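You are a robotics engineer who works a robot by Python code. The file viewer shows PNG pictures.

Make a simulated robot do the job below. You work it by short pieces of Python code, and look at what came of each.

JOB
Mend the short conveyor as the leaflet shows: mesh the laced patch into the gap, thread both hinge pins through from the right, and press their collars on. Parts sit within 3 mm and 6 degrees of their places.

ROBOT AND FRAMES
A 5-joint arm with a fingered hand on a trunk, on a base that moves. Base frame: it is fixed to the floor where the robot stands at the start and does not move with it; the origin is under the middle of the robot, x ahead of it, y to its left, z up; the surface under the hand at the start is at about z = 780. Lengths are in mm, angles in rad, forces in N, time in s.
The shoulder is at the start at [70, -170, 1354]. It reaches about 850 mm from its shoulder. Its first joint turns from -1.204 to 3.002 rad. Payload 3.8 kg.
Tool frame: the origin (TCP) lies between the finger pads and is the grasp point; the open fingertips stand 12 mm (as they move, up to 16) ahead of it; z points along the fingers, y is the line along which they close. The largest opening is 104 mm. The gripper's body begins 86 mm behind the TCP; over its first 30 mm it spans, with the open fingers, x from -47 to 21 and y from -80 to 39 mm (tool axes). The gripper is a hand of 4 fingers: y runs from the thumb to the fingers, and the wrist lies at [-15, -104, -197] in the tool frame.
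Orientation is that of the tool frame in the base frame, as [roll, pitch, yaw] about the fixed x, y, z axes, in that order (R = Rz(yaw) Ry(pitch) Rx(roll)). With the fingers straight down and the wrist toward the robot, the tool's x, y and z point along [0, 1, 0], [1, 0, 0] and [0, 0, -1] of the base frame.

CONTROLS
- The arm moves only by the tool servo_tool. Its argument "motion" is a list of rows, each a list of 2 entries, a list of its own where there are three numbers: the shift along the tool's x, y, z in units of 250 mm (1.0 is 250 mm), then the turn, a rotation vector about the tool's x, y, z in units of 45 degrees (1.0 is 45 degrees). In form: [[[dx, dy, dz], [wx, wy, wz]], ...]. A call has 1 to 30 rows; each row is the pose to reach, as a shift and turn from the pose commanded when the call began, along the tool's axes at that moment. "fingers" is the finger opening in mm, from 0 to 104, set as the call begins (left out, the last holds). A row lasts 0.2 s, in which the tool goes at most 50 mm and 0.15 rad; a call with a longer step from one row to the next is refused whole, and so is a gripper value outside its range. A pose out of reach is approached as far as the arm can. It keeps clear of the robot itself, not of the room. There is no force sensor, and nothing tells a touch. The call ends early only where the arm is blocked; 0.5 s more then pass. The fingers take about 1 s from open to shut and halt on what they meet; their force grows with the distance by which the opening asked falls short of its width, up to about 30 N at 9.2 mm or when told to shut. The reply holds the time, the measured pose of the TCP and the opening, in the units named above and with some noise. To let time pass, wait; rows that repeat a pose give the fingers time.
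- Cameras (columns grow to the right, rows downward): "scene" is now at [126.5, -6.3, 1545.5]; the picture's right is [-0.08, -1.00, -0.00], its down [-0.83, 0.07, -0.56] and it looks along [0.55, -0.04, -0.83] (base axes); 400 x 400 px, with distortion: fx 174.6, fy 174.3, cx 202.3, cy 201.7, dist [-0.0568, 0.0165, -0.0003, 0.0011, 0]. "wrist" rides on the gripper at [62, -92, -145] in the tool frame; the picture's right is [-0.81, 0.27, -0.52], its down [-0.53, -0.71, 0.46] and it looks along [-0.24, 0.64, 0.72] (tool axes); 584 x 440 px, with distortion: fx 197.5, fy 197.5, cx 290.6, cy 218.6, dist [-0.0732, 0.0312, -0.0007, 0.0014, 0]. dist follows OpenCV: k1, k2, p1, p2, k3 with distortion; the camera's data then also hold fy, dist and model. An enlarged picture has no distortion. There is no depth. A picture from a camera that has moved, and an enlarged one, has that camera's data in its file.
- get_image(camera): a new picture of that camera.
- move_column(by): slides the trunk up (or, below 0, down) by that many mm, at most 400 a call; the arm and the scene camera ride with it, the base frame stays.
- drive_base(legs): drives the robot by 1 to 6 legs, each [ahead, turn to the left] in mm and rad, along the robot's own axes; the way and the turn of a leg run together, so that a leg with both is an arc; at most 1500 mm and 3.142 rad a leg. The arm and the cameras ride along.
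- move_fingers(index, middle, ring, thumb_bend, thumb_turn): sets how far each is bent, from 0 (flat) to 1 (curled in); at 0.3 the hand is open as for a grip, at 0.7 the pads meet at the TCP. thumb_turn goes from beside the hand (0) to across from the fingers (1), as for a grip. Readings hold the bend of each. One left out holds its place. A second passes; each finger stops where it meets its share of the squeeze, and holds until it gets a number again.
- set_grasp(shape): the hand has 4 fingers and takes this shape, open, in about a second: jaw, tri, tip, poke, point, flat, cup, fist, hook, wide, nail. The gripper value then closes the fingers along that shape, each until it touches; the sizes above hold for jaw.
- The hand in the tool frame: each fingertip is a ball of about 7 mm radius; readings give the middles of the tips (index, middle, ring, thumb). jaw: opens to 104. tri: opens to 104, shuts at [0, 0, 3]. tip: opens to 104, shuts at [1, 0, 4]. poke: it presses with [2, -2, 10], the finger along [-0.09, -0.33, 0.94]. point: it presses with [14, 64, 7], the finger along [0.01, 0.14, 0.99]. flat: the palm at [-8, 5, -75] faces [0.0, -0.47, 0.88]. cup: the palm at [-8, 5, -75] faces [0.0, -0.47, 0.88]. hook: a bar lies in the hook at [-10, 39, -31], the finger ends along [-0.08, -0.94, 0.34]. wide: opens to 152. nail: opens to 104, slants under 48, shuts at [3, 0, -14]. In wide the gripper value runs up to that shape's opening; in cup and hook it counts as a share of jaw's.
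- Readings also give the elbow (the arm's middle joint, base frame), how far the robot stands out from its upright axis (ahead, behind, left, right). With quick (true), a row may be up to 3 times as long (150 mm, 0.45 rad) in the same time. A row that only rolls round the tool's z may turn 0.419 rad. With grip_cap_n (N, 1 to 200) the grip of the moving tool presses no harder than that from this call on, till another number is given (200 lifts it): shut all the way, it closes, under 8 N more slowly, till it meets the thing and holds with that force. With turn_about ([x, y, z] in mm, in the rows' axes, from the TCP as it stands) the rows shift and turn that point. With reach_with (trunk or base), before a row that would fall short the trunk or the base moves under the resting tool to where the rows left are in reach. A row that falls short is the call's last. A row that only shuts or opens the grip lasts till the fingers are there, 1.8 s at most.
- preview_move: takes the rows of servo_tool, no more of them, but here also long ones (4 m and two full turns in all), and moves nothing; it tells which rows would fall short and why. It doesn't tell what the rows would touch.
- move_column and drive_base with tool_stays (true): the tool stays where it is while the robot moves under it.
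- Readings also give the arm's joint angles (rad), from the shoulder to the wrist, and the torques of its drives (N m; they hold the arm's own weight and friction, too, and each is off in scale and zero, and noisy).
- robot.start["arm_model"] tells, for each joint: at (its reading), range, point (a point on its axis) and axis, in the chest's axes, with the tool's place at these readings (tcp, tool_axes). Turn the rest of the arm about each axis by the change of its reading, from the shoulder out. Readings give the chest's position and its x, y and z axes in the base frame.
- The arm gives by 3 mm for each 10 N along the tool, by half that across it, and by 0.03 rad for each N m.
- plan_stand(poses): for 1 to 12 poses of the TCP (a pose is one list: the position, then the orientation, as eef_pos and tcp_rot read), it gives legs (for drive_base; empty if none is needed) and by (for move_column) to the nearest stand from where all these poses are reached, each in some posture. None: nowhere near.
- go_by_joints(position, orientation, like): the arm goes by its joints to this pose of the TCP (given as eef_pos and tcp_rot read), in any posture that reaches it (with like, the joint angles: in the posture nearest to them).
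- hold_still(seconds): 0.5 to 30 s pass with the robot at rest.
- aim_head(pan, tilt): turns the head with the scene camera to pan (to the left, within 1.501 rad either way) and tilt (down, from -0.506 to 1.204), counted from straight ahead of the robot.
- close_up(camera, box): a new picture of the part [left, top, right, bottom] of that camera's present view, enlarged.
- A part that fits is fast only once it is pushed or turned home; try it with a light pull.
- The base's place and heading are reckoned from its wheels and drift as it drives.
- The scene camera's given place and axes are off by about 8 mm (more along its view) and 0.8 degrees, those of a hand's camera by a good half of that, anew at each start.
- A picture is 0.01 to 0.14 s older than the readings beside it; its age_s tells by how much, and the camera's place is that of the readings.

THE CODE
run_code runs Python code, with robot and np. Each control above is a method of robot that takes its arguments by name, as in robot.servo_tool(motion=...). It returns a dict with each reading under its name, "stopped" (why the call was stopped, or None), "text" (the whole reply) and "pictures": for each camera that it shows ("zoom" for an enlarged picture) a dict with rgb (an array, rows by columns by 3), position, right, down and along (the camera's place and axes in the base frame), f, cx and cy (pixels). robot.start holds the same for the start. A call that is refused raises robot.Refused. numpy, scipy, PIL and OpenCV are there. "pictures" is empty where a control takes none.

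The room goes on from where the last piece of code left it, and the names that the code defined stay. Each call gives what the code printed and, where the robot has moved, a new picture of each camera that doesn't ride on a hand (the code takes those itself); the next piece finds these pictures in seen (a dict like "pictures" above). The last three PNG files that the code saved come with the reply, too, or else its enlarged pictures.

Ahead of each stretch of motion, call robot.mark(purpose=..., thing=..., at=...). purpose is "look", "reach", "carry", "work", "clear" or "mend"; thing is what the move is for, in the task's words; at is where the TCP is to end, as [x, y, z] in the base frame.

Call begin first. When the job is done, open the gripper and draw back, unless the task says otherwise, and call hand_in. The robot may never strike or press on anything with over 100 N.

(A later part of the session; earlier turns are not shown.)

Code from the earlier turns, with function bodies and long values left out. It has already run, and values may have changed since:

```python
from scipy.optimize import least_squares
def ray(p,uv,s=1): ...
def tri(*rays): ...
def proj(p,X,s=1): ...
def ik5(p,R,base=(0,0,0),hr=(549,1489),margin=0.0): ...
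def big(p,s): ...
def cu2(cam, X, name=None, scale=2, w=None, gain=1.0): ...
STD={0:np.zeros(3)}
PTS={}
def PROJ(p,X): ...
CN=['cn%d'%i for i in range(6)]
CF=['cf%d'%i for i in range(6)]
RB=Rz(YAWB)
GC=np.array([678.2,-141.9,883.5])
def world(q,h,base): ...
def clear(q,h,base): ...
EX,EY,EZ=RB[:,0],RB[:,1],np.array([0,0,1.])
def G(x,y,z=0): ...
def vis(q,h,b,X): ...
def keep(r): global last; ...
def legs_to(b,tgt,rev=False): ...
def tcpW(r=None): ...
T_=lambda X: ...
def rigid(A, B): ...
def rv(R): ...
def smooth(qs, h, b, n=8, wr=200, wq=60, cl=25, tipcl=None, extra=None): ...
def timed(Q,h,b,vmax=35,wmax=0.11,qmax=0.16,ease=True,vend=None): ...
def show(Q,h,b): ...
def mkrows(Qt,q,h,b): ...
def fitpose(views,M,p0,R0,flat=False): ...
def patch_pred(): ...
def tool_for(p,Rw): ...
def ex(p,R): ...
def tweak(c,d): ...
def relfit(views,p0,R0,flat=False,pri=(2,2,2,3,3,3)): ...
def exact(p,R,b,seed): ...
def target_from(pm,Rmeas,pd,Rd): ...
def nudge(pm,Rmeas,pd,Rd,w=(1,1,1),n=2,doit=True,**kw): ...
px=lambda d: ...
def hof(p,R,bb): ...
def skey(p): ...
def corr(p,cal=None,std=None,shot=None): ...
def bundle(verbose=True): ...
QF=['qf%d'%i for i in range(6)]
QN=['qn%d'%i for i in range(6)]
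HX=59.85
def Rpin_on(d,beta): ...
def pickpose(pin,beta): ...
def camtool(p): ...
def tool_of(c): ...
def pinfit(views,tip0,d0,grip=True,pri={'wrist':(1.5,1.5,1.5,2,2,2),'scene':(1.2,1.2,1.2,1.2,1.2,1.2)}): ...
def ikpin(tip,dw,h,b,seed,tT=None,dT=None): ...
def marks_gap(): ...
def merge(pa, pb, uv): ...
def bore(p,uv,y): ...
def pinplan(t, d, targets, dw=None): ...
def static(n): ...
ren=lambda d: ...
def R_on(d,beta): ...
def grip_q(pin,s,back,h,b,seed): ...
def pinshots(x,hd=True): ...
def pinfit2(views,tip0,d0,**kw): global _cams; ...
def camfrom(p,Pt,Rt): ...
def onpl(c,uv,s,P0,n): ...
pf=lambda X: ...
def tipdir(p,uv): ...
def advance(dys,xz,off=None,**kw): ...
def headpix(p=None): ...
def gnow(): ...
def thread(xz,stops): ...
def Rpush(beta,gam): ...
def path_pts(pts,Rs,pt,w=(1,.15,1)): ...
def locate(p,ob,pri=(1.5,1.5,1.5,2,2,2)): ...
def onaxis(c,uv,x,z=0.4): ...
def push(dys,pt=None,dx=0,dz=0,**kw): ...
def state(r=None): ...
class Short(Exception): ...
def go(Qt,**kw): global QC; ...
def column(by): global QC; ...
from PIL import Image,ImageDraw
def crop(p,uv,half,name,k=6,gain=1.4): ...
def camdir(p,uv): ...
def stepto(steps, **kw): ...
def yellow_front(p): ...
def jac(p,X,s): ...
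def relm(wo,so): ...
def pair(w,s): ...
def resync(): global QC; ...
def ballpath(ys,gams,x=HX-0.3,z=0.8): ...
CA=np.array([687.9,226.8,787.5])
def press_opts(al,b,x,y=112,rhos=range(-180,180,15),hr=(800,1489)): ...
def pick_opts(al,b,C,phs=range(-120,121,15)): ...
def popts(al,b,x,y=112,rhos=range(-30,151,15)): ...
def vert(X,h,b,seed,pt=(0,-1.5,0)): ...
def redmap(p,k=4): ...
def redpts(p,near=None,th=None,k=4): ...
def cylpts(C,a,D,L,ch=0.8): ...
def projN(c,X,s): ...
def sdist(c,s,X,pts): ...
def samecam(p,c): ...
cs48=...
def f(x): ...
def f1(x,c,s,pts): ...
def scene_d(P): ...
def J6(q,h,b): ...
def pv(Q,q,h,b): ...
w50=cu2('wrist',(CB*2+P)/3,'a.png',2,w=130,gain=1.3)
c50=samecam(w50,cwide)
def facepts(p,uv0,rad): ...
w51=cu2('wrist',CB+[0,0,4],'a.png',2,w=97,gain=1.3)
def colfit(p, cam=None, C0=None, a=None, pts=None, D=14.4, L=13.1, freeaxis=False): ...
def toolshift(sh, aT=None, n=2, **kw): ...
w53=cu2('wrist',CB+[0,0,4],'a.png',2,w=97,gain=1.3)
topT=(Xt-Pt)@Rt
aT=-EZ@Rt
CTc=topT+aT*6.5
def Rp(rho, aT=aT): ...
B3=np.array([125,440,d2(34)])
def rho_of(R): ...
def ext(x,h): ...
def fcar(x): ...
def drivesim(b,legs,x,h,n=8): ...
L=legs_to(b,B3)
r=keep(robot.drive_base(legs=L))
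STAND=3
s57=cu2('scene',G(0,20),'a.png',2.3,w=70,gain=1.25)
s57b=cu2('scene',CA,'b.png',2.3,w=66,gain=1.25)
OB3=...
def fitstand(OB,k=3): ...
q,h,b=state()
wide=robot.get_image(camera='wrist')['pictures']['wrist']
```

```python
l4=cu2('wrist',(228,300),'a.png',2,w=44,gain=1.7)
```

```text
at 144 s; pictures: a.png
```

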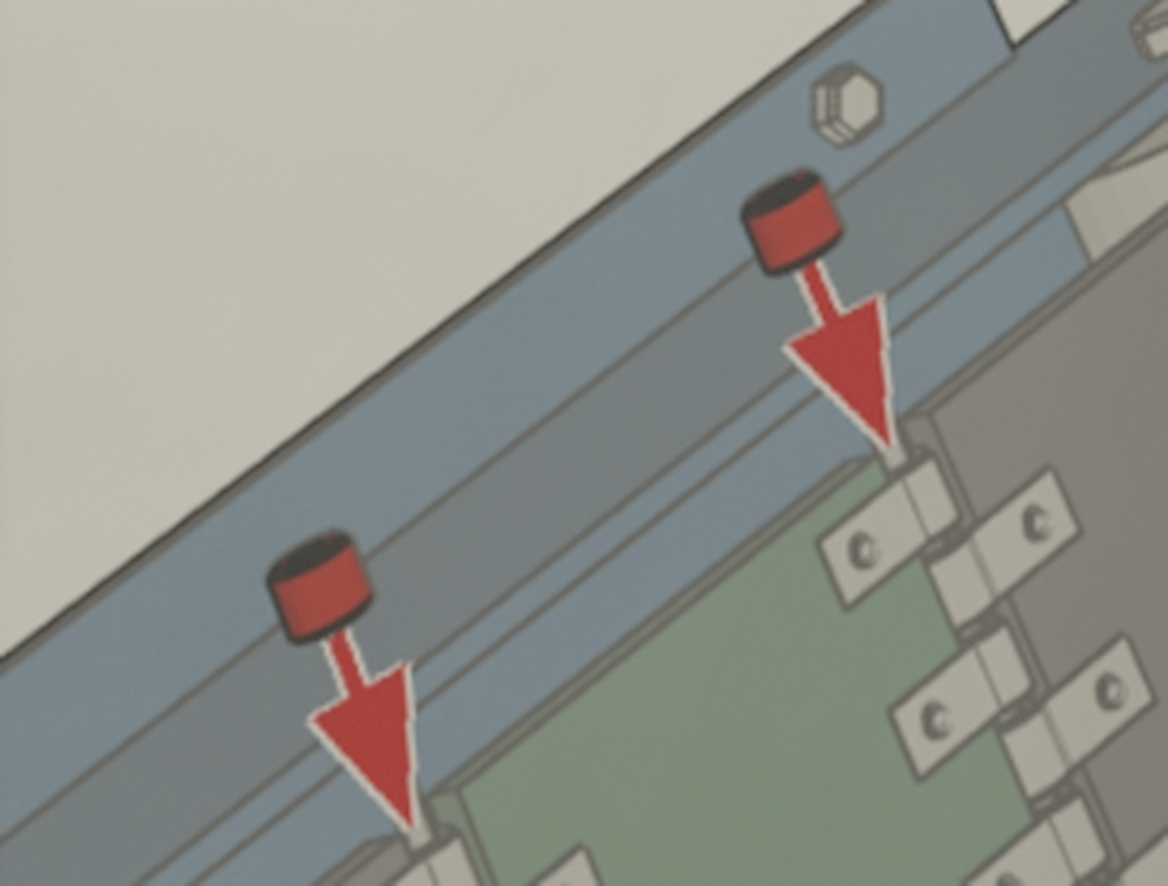

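```python
ct=lambda p:camfrom(p,np.zeros(3),np.eye(3))
def colshot(name='a.png'):
    p=robot.close_up(camera='wrist',box=[244,214,341,287])['pictures']['zoom'];p.update(cam='wrist',s=2,stand=STAND);return p
def drawcol(p,top,a,name,k=4,half=130,extra=None):
    c=ct(p);uv=proj(c,top+a*5,2);x0,y0=crop(p,uv,half,name,k=k,gain=1.5);im=Image.open(name).convert('RGB');dr=ImageDraw.Draw(im)
    e1=np.cross(a,[1,0,0.1]);e1/=np.linalg.norm(e1);e2=np.cross(a,e1);t=np.linspace(0,2*np.pi,48,endpoint=False);ring=np.outer(np.cos(t),e1)+np.outer(np.sin(t),e2)
    for z,r_,col in ((0,3.3,'cyan'),(0,6.3,'cyan'),(0.8,7.15,'lime'),(12.25,7.15,'yellow'),(13.05,6.3,'yellow')):
        for u,v in projN(c,top+a*z+ring*r_,2): u=(u-x0+.5)*k;v=(v-y0+.5)*k;dr.ellipse([u-1.3,v-1.3,u+1.3,v+1.3],fill=col)
    im.save(name);return x0,y0
w57=colshot()
print(drawcol(w53,topT,aT,'a.png'),drawcol(w57,topT,aT,'b.png'))
```

```text
(436, 481) (449, 348)
at 144 s; pictures: a.png, b.png
```

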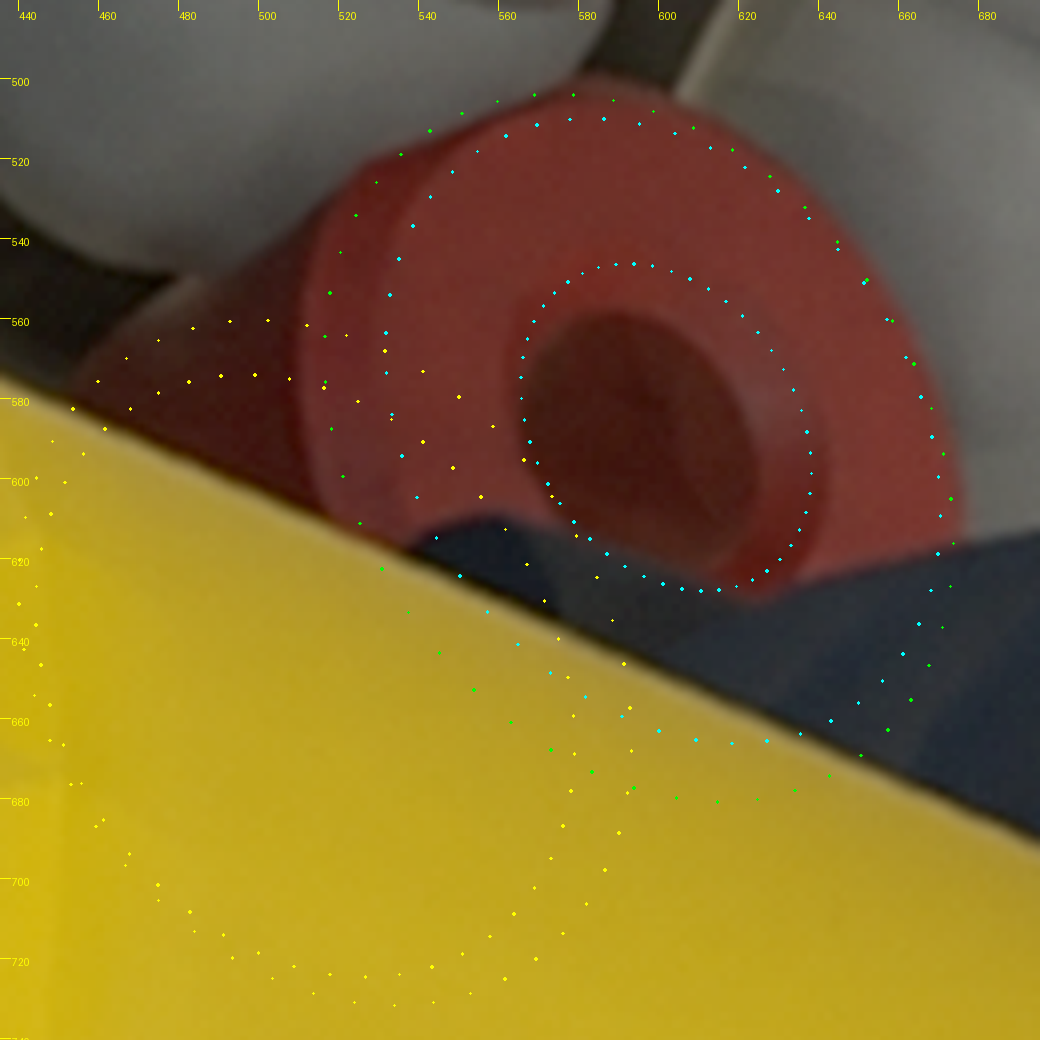

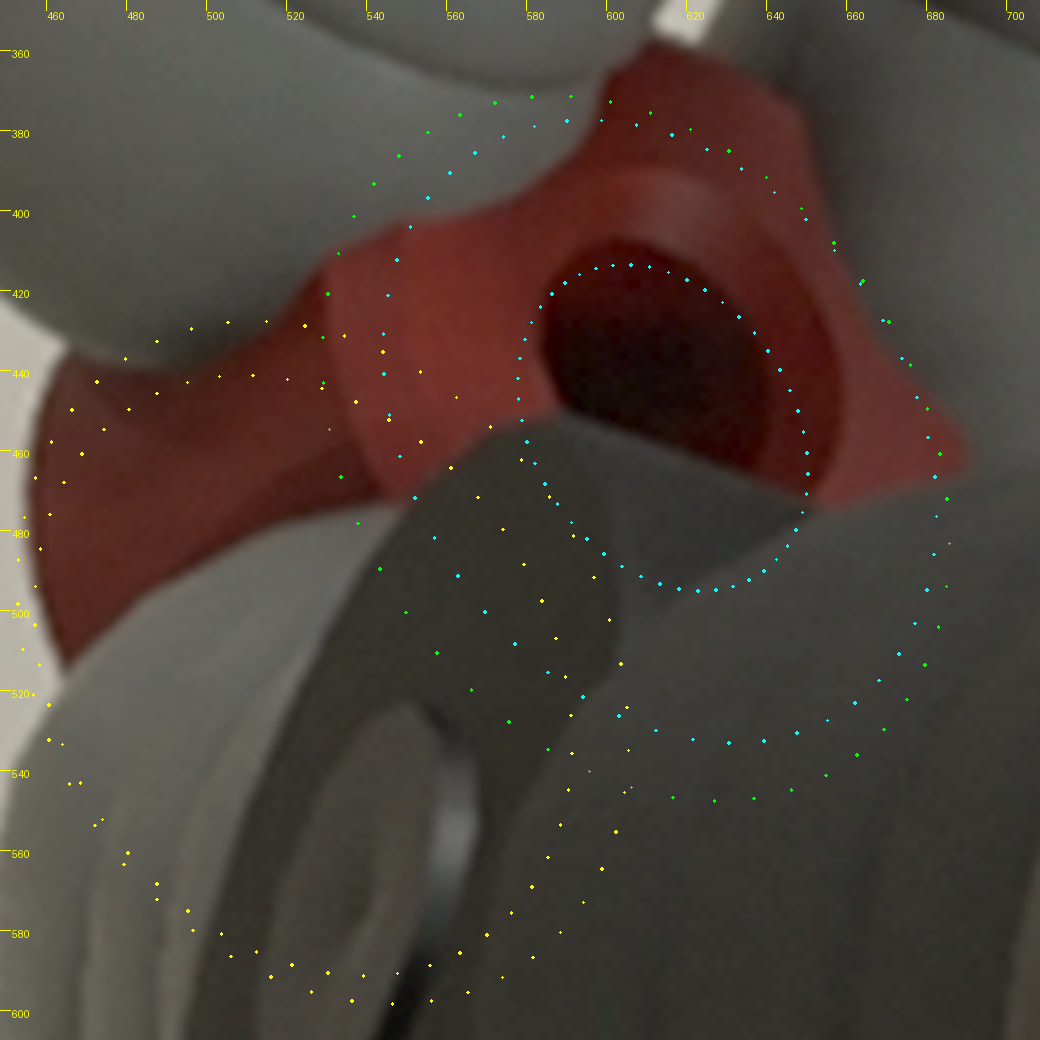

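```python
c=ct(w51);o,dd=ray(c,(573,586),2);top51=o+dd*((0.6-o[2])/dd[2]);print(top51)
print(drawcol(w51,top51,aT,'a.png'))
Pt50,Rt50=tool_of(c50);top50=(np.array([682.2,-303.1,793.05])-Pt50)@Rt50;print(drawcol(w50,top50,-EZ@Rt50,'b.png',k=6,half=85))
```

```text
[ 2.55 -0.58  0.6 ]
(408, 480)
(398, 509)
at 144 s; pictures: a.png, b.png
```

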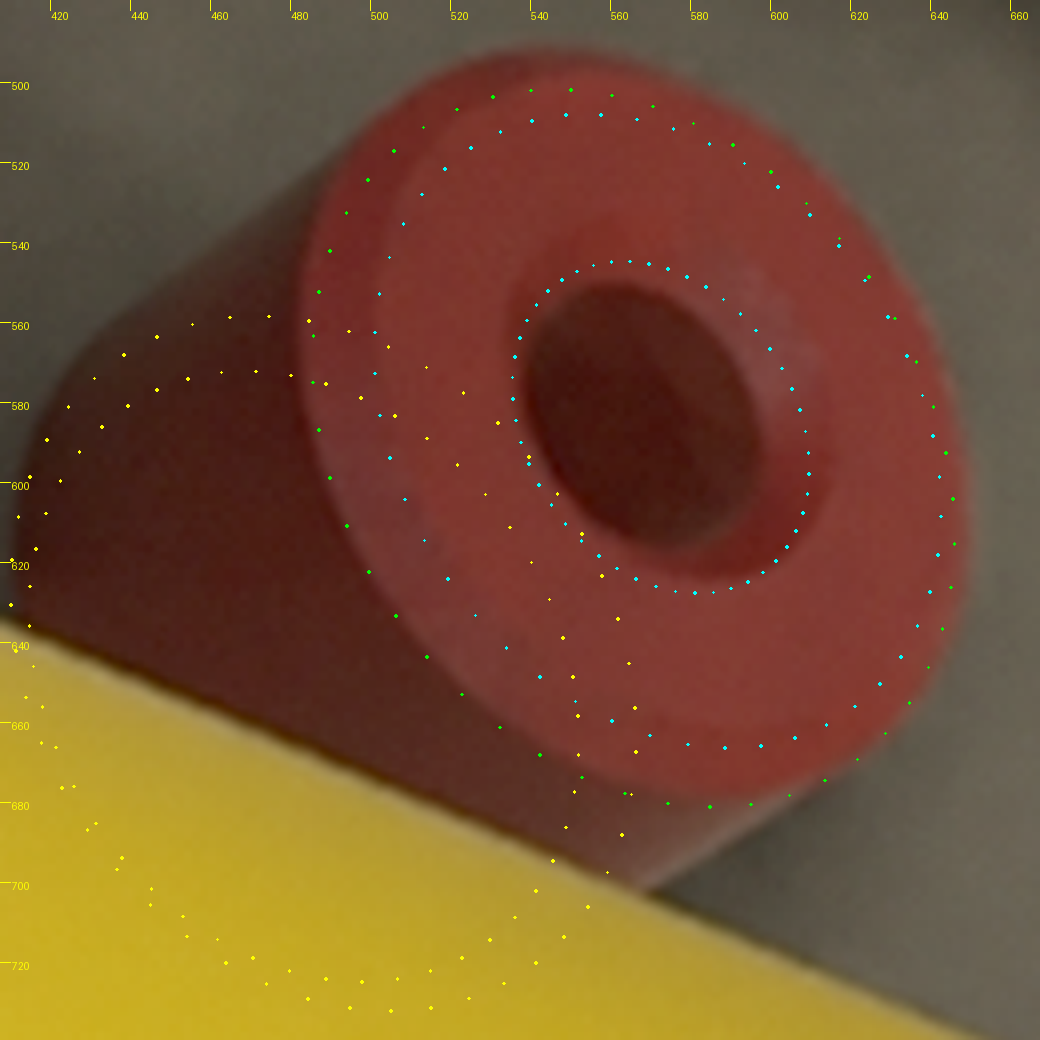

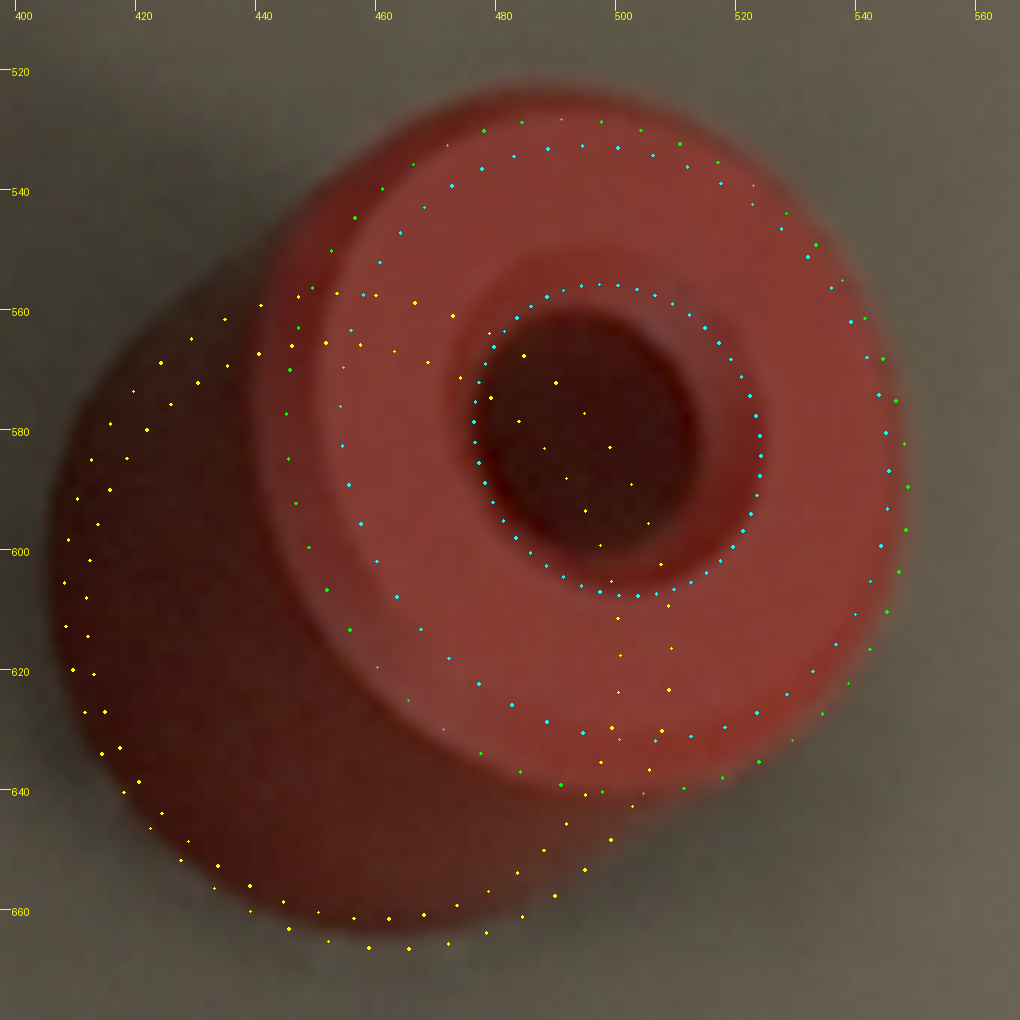

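```python
RINGS={'m':(0,3.6),'b':(1.0,2.6),'f':(0,6.55),'g':(1.0,7.47),'s':(12.05,7.47),'e':(13.05,6.55)}
def ringpts(top,a,z,r_,n=240):
    e1=np.cross(a,[1,0,0.1]);e1/=np.linalg.norm(e1);e2=np.cross(a,e1);t=np.linspace(0,2*np.pi,n,endpoint=False);return top+a*z+(np.outer(np.cos(t),e1)+np.outer(np.sin(t),e2))*r_
def drawcol(p,top,a,name,k=4,half=130):
    c=ct(p);uv=proj(c,top+a*5,2);x0,y0=crop(p,uv,half,name,k=k,gain=1.5);im=Image.open(name).convert('RGB');dr=ImageDraw.Draw(im)
    for key,col in (('m','cyan'),('b','white'),('f','cyan'),('g','lime'),('s','yellow'),('e','yellow')):
        for u,v in projN(c,ringpts(top,a,*RINGS[key],n=48),2): u=(u-x0+.5)*k;v=(v-y0+.5)*k;dr.ellipse([u-1.3,v-1.3,u+1.3,v+1.3],fill=col)
    im.save(name);return x0,y0
def ringfit(p,picks,top0,a0,zs=0.7):
    c=ct(p)
    def un(x): aa=a0+np.r_[x[3:5]/100,0];return top0+x[:3],aa/np.linalg.norm(aa)
    def f(x):
        top,a=un(x);r=[x[2:3]/zs,x[3:5]/15]
        for key,pts in picks.items():
            X=np.vstack([ringpts(top,a,*RINGS[k_]) for k_ in ('se' if key=='s' else key)]);r.append(sdist(c,2,X,np.array(pts,float))/1.2)
        return np.concatenate(r)
    s=least_squares(f,np.zeros(5),loss='soft_l1');top,a=un(s.x);print('top',top,'axis',a.round(3),'front',top+13.05*a,'rms %.2f'%np.sqrt((s.fun**2).mean()),'sd',np.sqrt(np.diag(np.linalg.inv(s.jac.T@s.jac))));return top,a
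pk={'m':[(659,444),(655,425),(645,408),(630,395),(613,389),(657,460),(652,473)],'b':[(605,407),(640,450),(634,425),(622,413),(590,413)],'f':[(690,458),(647,376),(635,367),(546,415),(547,435),(552,455)],'g':[(530,415),(531,435),(536,455),(543,471)],'s':[(465,434),(458,450),(455,470),(457,492),(464,515)]}
top0,a0=topT.copy(),aT.copy()
topT,aT=ringfit(w57,pk,top0,a0);drawcol(w57,topT,aT,'a.png')
FT=topT+13.05*aT
q,h,b=state();qh,e,_=ikpin(G(HX,117.7+22,.8),-EY,h,b,np.array([-0.15,0.98,1.3,-1.45,-0.65]),FT,aT);print(qh,e,rho_of(world(qh,h,b)[1]))
Q=timed(smooth([q,qh],h,b,n=9,cl=50),h,b,vmax=38,wmax=0.13,qmax=0.16)
for x in Q: print(((world(x,h,b)[0]-GC)@RB).round(),x,np.round(clear(x,h,b)))
print(pv(Q,q,h,b))
```

```text
top [ 0.35  3.1  -0.82] axis [ 0.   -0.04  1.  ] front [ 0.38  2.55 12.22] rms 1.05 sd [0.24 0.38 0.56 0.89 1.59]
[-0.11  0.96  1.33 -1.47 -0.7 ] 7.503111152264839e-07 59.87073686650017
[ 71. 508.  86.] [-0.51  1.47  2.1  -0.66  0.92] [141. 250. 285.]
[ 70. 484.  75.] [-0.53  1.44  2.1  -0.77  0.82] [136. 242. 280.]
[ 69. 458.  65.] [-0.53  1.4   2.1  -0.86  0.7 ] [131. 232. 276.]
[ 67. 432.  55.] [-0.53  1.34  2.1  -0.95  0.58] [127. 222. 271.]
[ 66. 406.  46.] [-0.51  1.28  2.08 -1.03  0.44] [121. 212. 268.]
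[ 65. 380.  38.] [-0.48  1.22  2.05 -1.11  0.31] [114. 202. 266.]
[ 64. 355.  31.] [-0.45  1.16  2.   -1.18  0.17] [107. 193. 264.]
[ 64. 331.  25.] [-0.41  1.11  1.95 -1.25  0.05] [ 98. 184. 263.]
[ 64. 306.  19.] [-0.37  1.07  1.89 -1.31 -0.07] [ 90. 176. 261.]
[ 63. 282.  15.] [-0.33  1.04  1.82 -1.36 -0.19] [ 82. 168. 259.]
[ 63. 256.  11.] [-0.28  1.01  1.74 -1.4  -0.29] [ 74. 162. 254.]
[ 63. 230.   8.] [-0.24  0.99  1.65 -1.43 -0.4 ] [ 67. 157. 252.]
[ 62. 203.   5.] [-0.2   0.98  1.54 -1.46 -0.51] [ 61. 154. 250.]
[ 61. 175.   4.] [-0.15  0.97  1.43 -1.47 -0.61] [ 56. 149. 249.]
[ 59. 159.   4.] [-0.12  0.96  1.36 -1.47 -0.67] [ 54. 139. 249.]
[ 59. 152.   4.] [-0.11  0.96  1.33 -1.47 -0.7 ] [ 53. 135. 249.]
every row is in reach
at 144 s; pictures: scene, a.png
```

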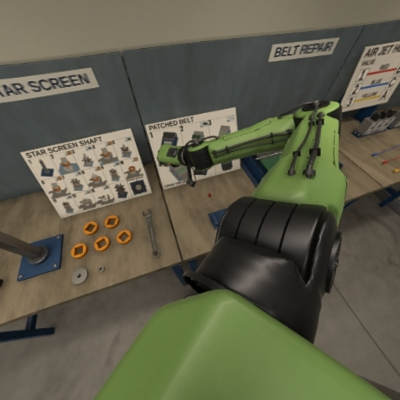

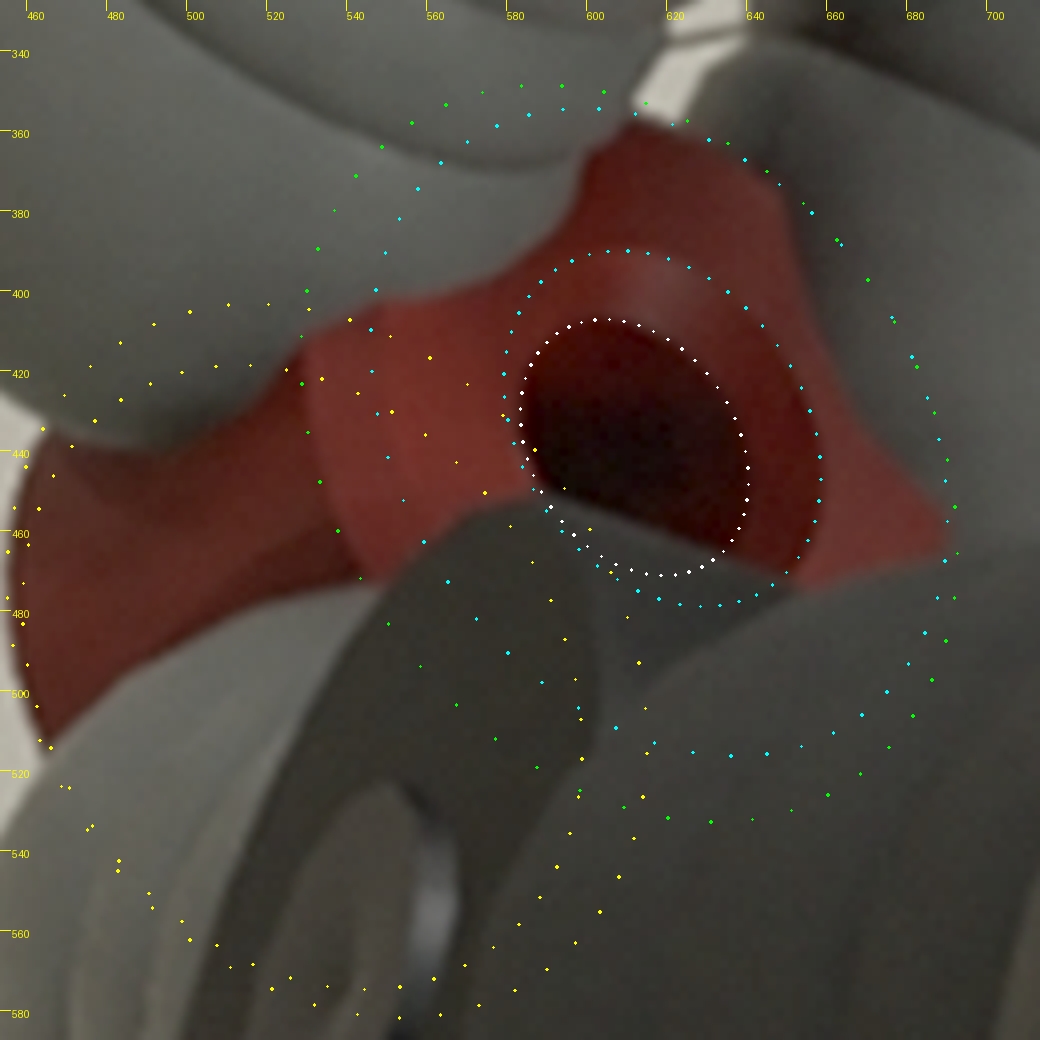

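```python
r=go(Q)
def pressshots(x,tipy):
    P,R=tcpW();w=cu2('wrist',(G(x,tipy-10,1)+P+R@FT)/2,'a.png',2,w=97,gain=1.35)
    wd=cu2('wrist',G(x*0.45,70,1),'b.png',2,w=200,gain=1.3)
    s=cu2('scene',G(x,10,1),'c.png',2.3,w=70,gain=1.25)
    print('front face',(P+R@FT-GC)@RB,'axis',(R@aT)@RB)
    for p in (w,wd,s): print({n:PROJ(p,static(n)).round().astype(int).tolist() for n in QF+QN+CN+CF if (PROJ(p,static(n))>0).all() and (PROJ(p,static(n))<np.array(p['rgb'].shape[1::-1])*p['s']).all()},'tip',PROJ(p,G(x,tipy,0.8)).round())
    return w,wd,s
w58,d58,s58=pressshots(HX,117.7)
```

```text
stopped None t 147.7 eef [704.3, 6.3, 889.9] [-1.606, 0.527, 3.138] gap 6.7 q [-0.119, 0.965, 0.0, 1.335, 0.0, -1.47, -0.695] base [81.1, 429.4, 0.623] chest [80.1, 430.7, 1276.4]
joint error [-9.9  3.7  3.8  2.8  5.3] mrad; read - aim [-0.84 -3.15 -1.72]
front face [ 59.38 136.82  -0.86] axis [ 0. -1.  0.]
{'cf0': [251, 626], 'cf1': [117, 705], 'cf2': [4, 772]} tip [312. 438.]
{'qf0': [582, 414], 'qf1': [521, 459], 'qf2': [470, 495], 'qf3': [427, 526], 'qf4': [391, 552], 'qf5': [360, 575], 'qn0': [44, 463], 'qn1': [32, 510], 'qn2': [23, 548], 'qn3': [15, 578], 'qn4': [9, 603], 'qn5': [3, 625], 'cf0': [701, 433], 'cf1': [638, 470], 'cf2': [585, 502], 'cf3': [539, 529], 'cf4': [499, 552], 'cf5': [465, 573]} tip [730. 344.]
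{'qf0': [341, 594], 'qf1': [416, 574], 'qf2': [490, 554], 'qf3': [563, 535], 'qf4': [635, 516], 'qf5': [706, 498], 'qn0': [503, 737], 'qn1': [581, 715], 'qn2': [658, 694], 'qn3': [734, 673], 'qn4': [808, 652], 'qn5': [882, 631], 'cn0': [527, 820], 'cn1': [607, 797], 'cn2': [685, 774], 'cn3': [762, 751], 'cn4': [838, 728], 'cn5': [913, 706], 'cf0': [333, 523], 'cf1': [406, 504], 'cf2': [478, 485], 'cf3': [549, 466], 'cf4': [619, 448], 'cf5': [688, 430]} tip [248. 590.]
at 148 s; pictures: scene, a.png, b.png, c.png
```

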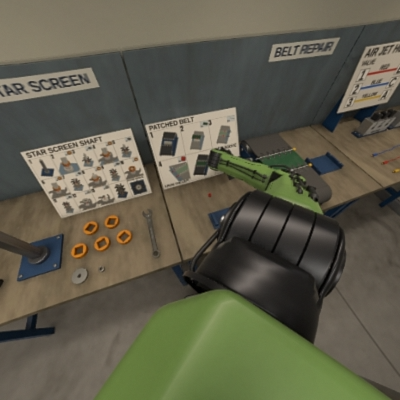

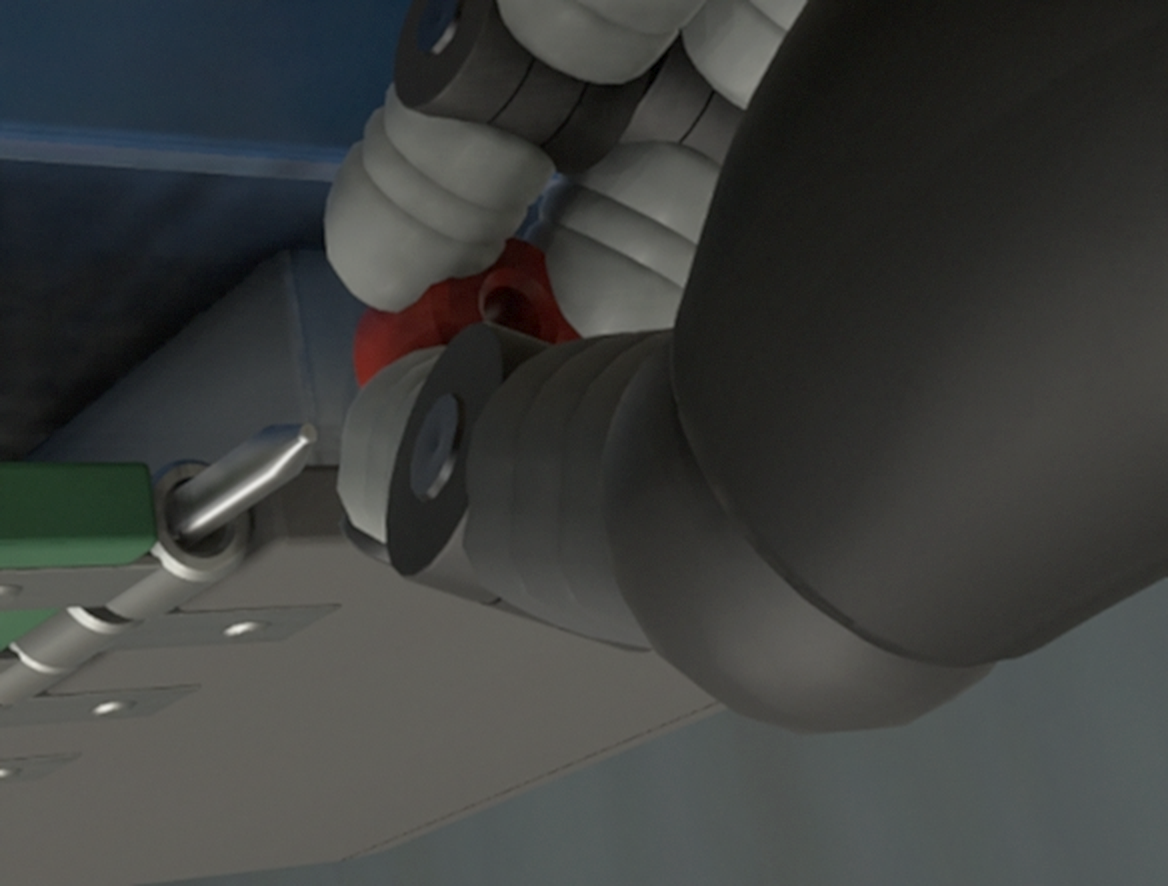

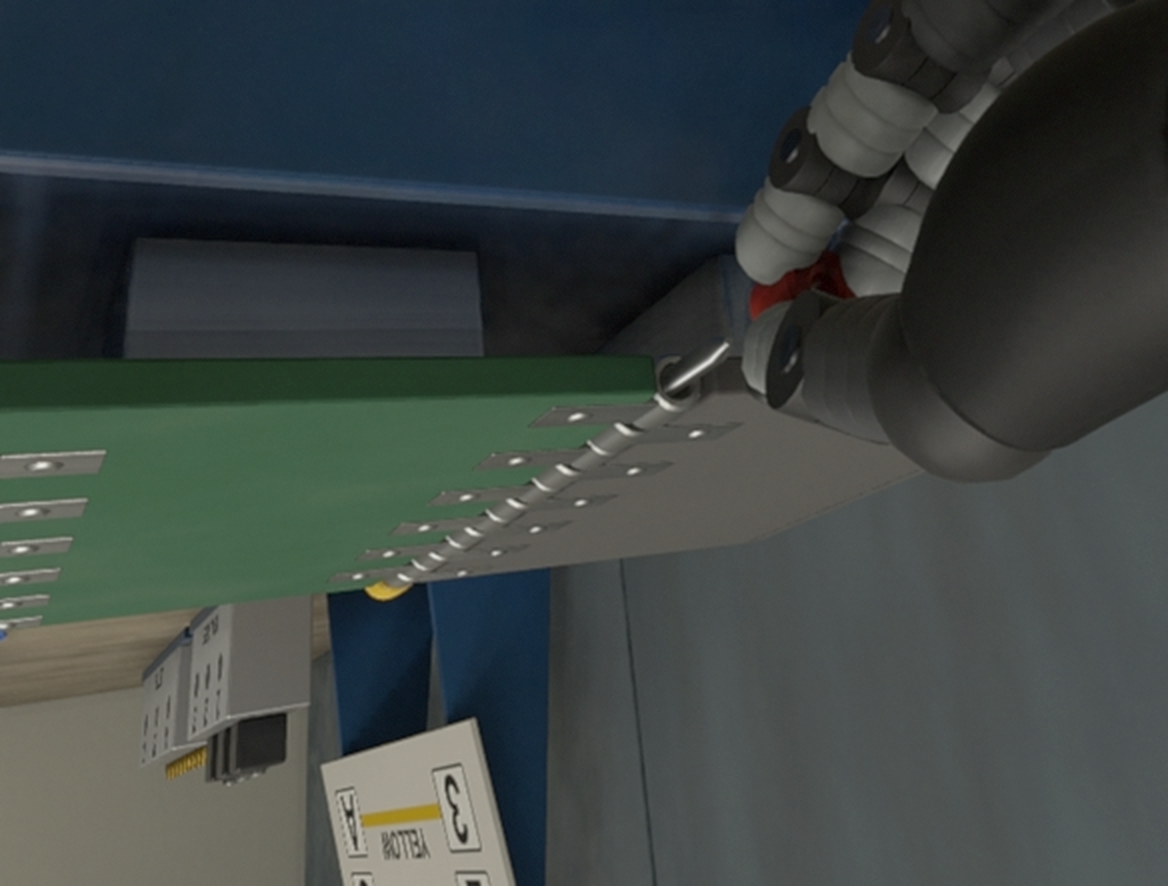

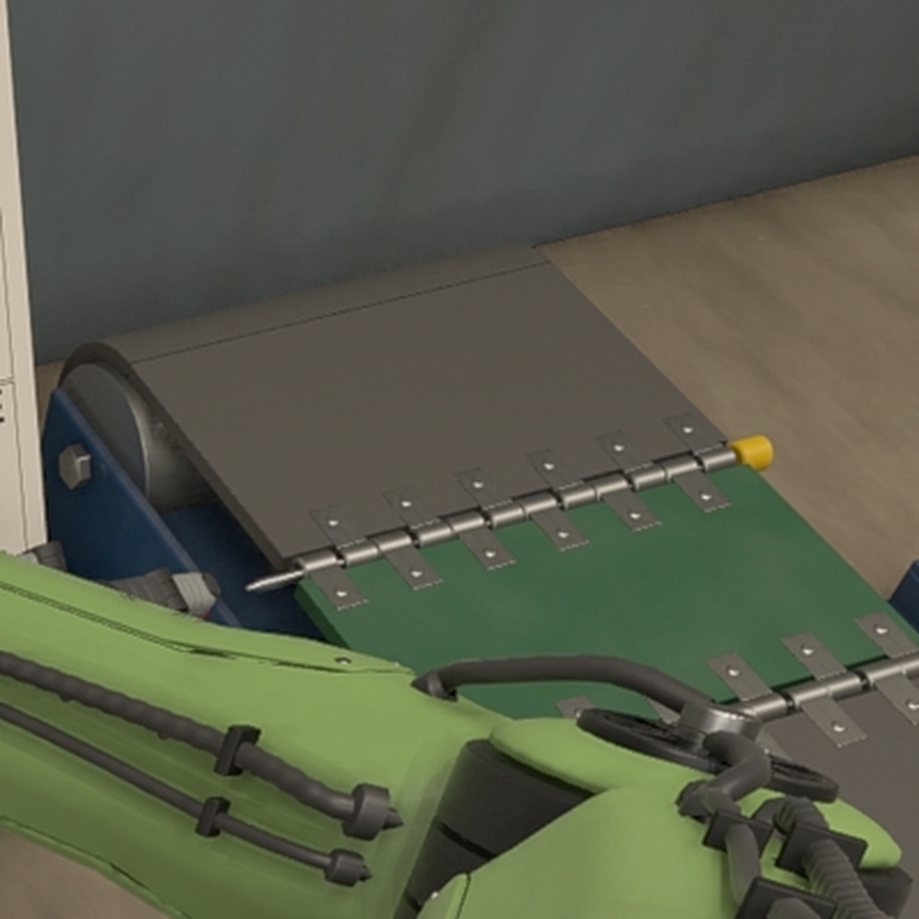

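```python
def locate2(views,pri=(1.5,1.5,1.5,2,2,2)):
    cs=[corr(p) for p,ob in views]
    f=lambda x:np.concatenate([x/np.array(pri)]+[(proj(tweak(c,x),static(n),p['s'])-uv)/(2.0 if c['f']>900 and p['cam']=='wrist' else 1.3) for c,(p,ob) in zip(cs,views) for n,uv in ob.items()])
    s=least_squares(f,np.zeros(6));print('  locate rms %.2f'%np.sqrt((s.fun**2).mean()),s.x.round(1),'sd',np.sqrt(np.diag(np.linalg.inv(s.jac.T@s.jac)))[:3]);return [tweak(c,s.x) for c in cs]
cw,cd=locate2([(w58,{'cf0':(245,628),'cf1':(112,707)}),(d58,{'qf0':(577,416),'qf1':(517,461),'qf2':(467,497),'qf3':(424,527),'qf4':(388,553),'qf5':(358,576),'cf0':(697,433),'cf1':(634,471),'cf2':(581,502),'cf3':(535,529),'cf4':(496,552),'qn0':(42,465),'qn1':(30,511),'qn2':(21,549),'qn3':(13,579)})])
cs=locate(s58,{'cf0':(333,523),'cf1':(406,504),'cf2':(478,485),'cf3':(549,466),'cf4':(619,448),'cf5':(688,430),'qf0':(342,594),'qf1':(416,574),'qf2':(490,554),'qf3':(563,535),'qf4':(635,516),'qf5':(706,497),'qn3':(733,672),'qn4':(807,651),'qn5':(881,631)})
X,e=tri(ray(cw,(309,433),2),ray(cs,(247,589),2.3));print('tip',(X-GC)@RB,e)
X3,e=tri(ray(cw,(309,433),2),ray(cs,(247,589),2.3),ray(cs48,(184,583),2.3));print('tip, three views',(X3-GC)@RB,e)
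Pt,Rt=tool_of(cw);print('front face',(Pt+Rt@FT-GC)@RB,'axis',(Rt@aT)@RB)
o,dd=ray(cw,(200,522),2);Xm=o+dd*((96.1-(o-GC)@EY)/(dd@EY));print('last loop mouth',(Xm-GC)@RB)
w58c=colshot();print(drawcol(w58c,topT,aT,'a.png'))
print(crop(w58,(260,480),110,'b.png',k=4,gain=1.5))
```

```text
locate rms 0.48 [ 0.1  1.1  0.  -0.  -0.6  0.9] sd [0.34 0.3  0.33]
  locate rms 0.27 [-0.4  0.4  0.6  0.4 -0.1 -0.3]
tip [ 61.03 117.17  -0.17] [0.03, 0.03]
tip, three views [ 61.   117.44   0.09] [0.25, 0.17, 0.4]
front face [ 60.36 137.81   2.11] axis [ 0.   -1.    0.01]
last loop mouth [60.98 96.1   1.06]
(454, 328)
(150, 370)
at 148 s; pictures: a.png, b.png
```

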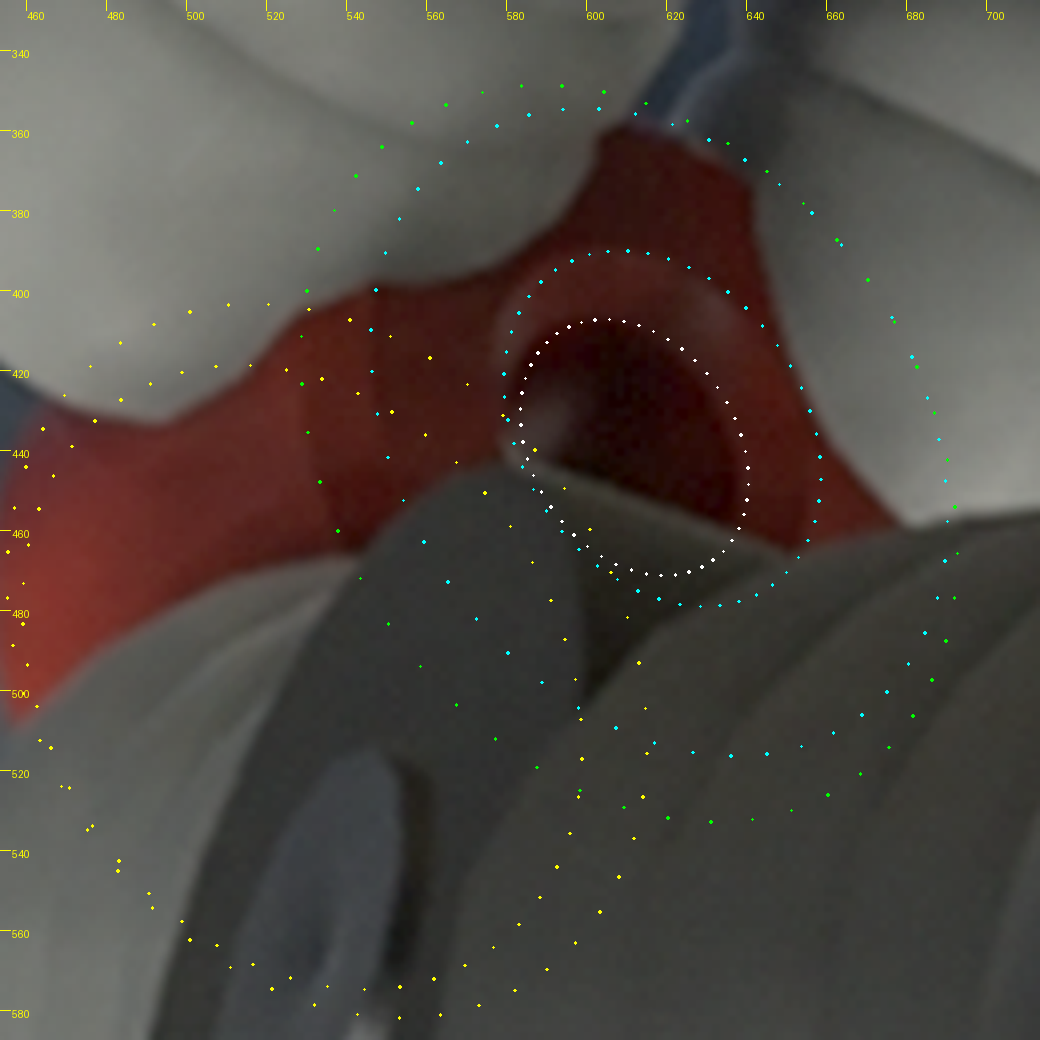

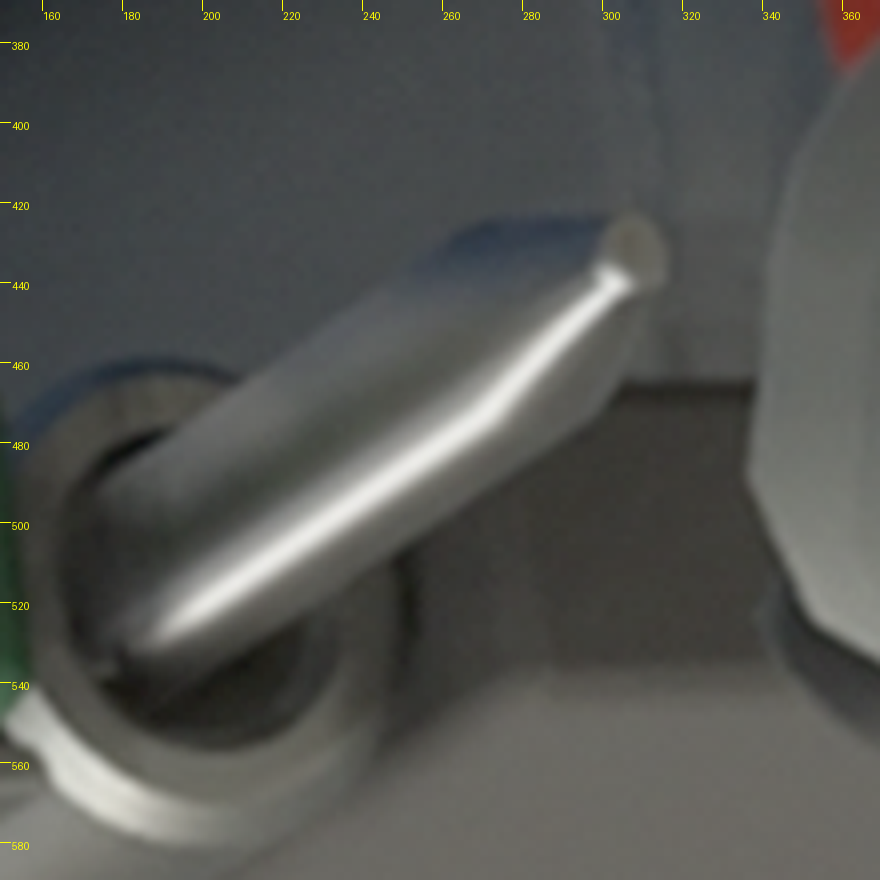

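```python
def colstep(steps,ddir=None,**kw):
    q,h,b=state();P,R=world(q,h,b)[:2];X0=P+R@FT;a0=R@aT;out=[];sd=q
    for i,s_ in enumerate(steps):
        a=a0 if ddir is None else a0+RB@np.array(ddir)*min(1,(i+1)/max(1,len(steps)-1));a=a/np.linalg.norm(a)
        sd,e,be=ikpin(X0+RB@np.array(s_,float),a,h,b,sd,FT,aT);out.append(sd)
    print('end e %.2f rho %.1f'%(e,rho_of(world(sd,h,b)[1])));return go(np.array(out),**kw)
TIPF=np.array([61.0,117.3,0.0])
r=colstep([(0.3,-5,-0.8),(0.6,-11,-1.6),(0.6,-15.5,-1.7),(0.6,-17.3,-1.7)],ddir=[0,0,-0.008])
w59,d59,s59=pressshots(HX,117.3);print(r['joint torques'])
```

```text
end e 0.00 rho 54.1
stopped None t 148.9 eef [704.7, -7.5, 890.9] [-1.616, 0.628, 3.13] gap 6.7 q [-0.19, 1.004, 0.0, 1.342, 0.0, -1.398, -0.559] base [81.1, 429.4, 0.623] chest [80.2, 430.7, 1276.4]
joint error [-5.9  3.8  7.4 -4.3  2.8] mrad; read - aim [-0.59  0.37  1.03]
front face [ 60.19 123.04   0.17] axis [ 0. -1. -0.]
{'qf0': [36, 612], 'cf0': [284, 619], 'cf1': [138, 707], 'cf2': [15, 781]} tip [361. 433.]
{'qf0': [588, 418], 'qf1': [519, 466], 'qf2': [464, 506], 'qf3': [417, 538], 'qf4': [377, 566], 'qf5': [344, 590], 'qn0': [16, 530], 'qn1': [2, 575], 'cf0': [705, 421], 'cf1': [636, 463], 'cf2': [578, 498], 'cf3': [529, 527], 'cf4': [486, 553], 'cf5': [449, 575]} tip [741. 334.]
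{'qf0': [341, 594], 'qf1': [416, 574], 'qf2': [491, 554], 'qf3': [564, 535], 'qf4': [636, 516], 'qf5': [707, 498], 'qn0': [504, 737], 'qn1': [582, 715], 'qn2': [658, 694], 'qn3': [734, 673], 'qn4': [808, 652], 'qn5': [882, 631], 'cn0': [528, 820], 'cn1': [607, 797], 'cn2': [685, 774], 'cn3': [763, 751], 'cn4': [839, 728], 'cn5': [913, 706], 'cf0': [333, 523], 'cf1': [406, 504], 'cf2': [478, 485], 'cf3': [549, 466], 'cf4': [619, 448], 'cf5': [688, 430]} tip [249. 589.]
[3.91, 14.81, 1.05, 2.14, 0.02, -0.29, 0.0]
at 149 s; pictures: scene, a.png, b.png, c.png
```

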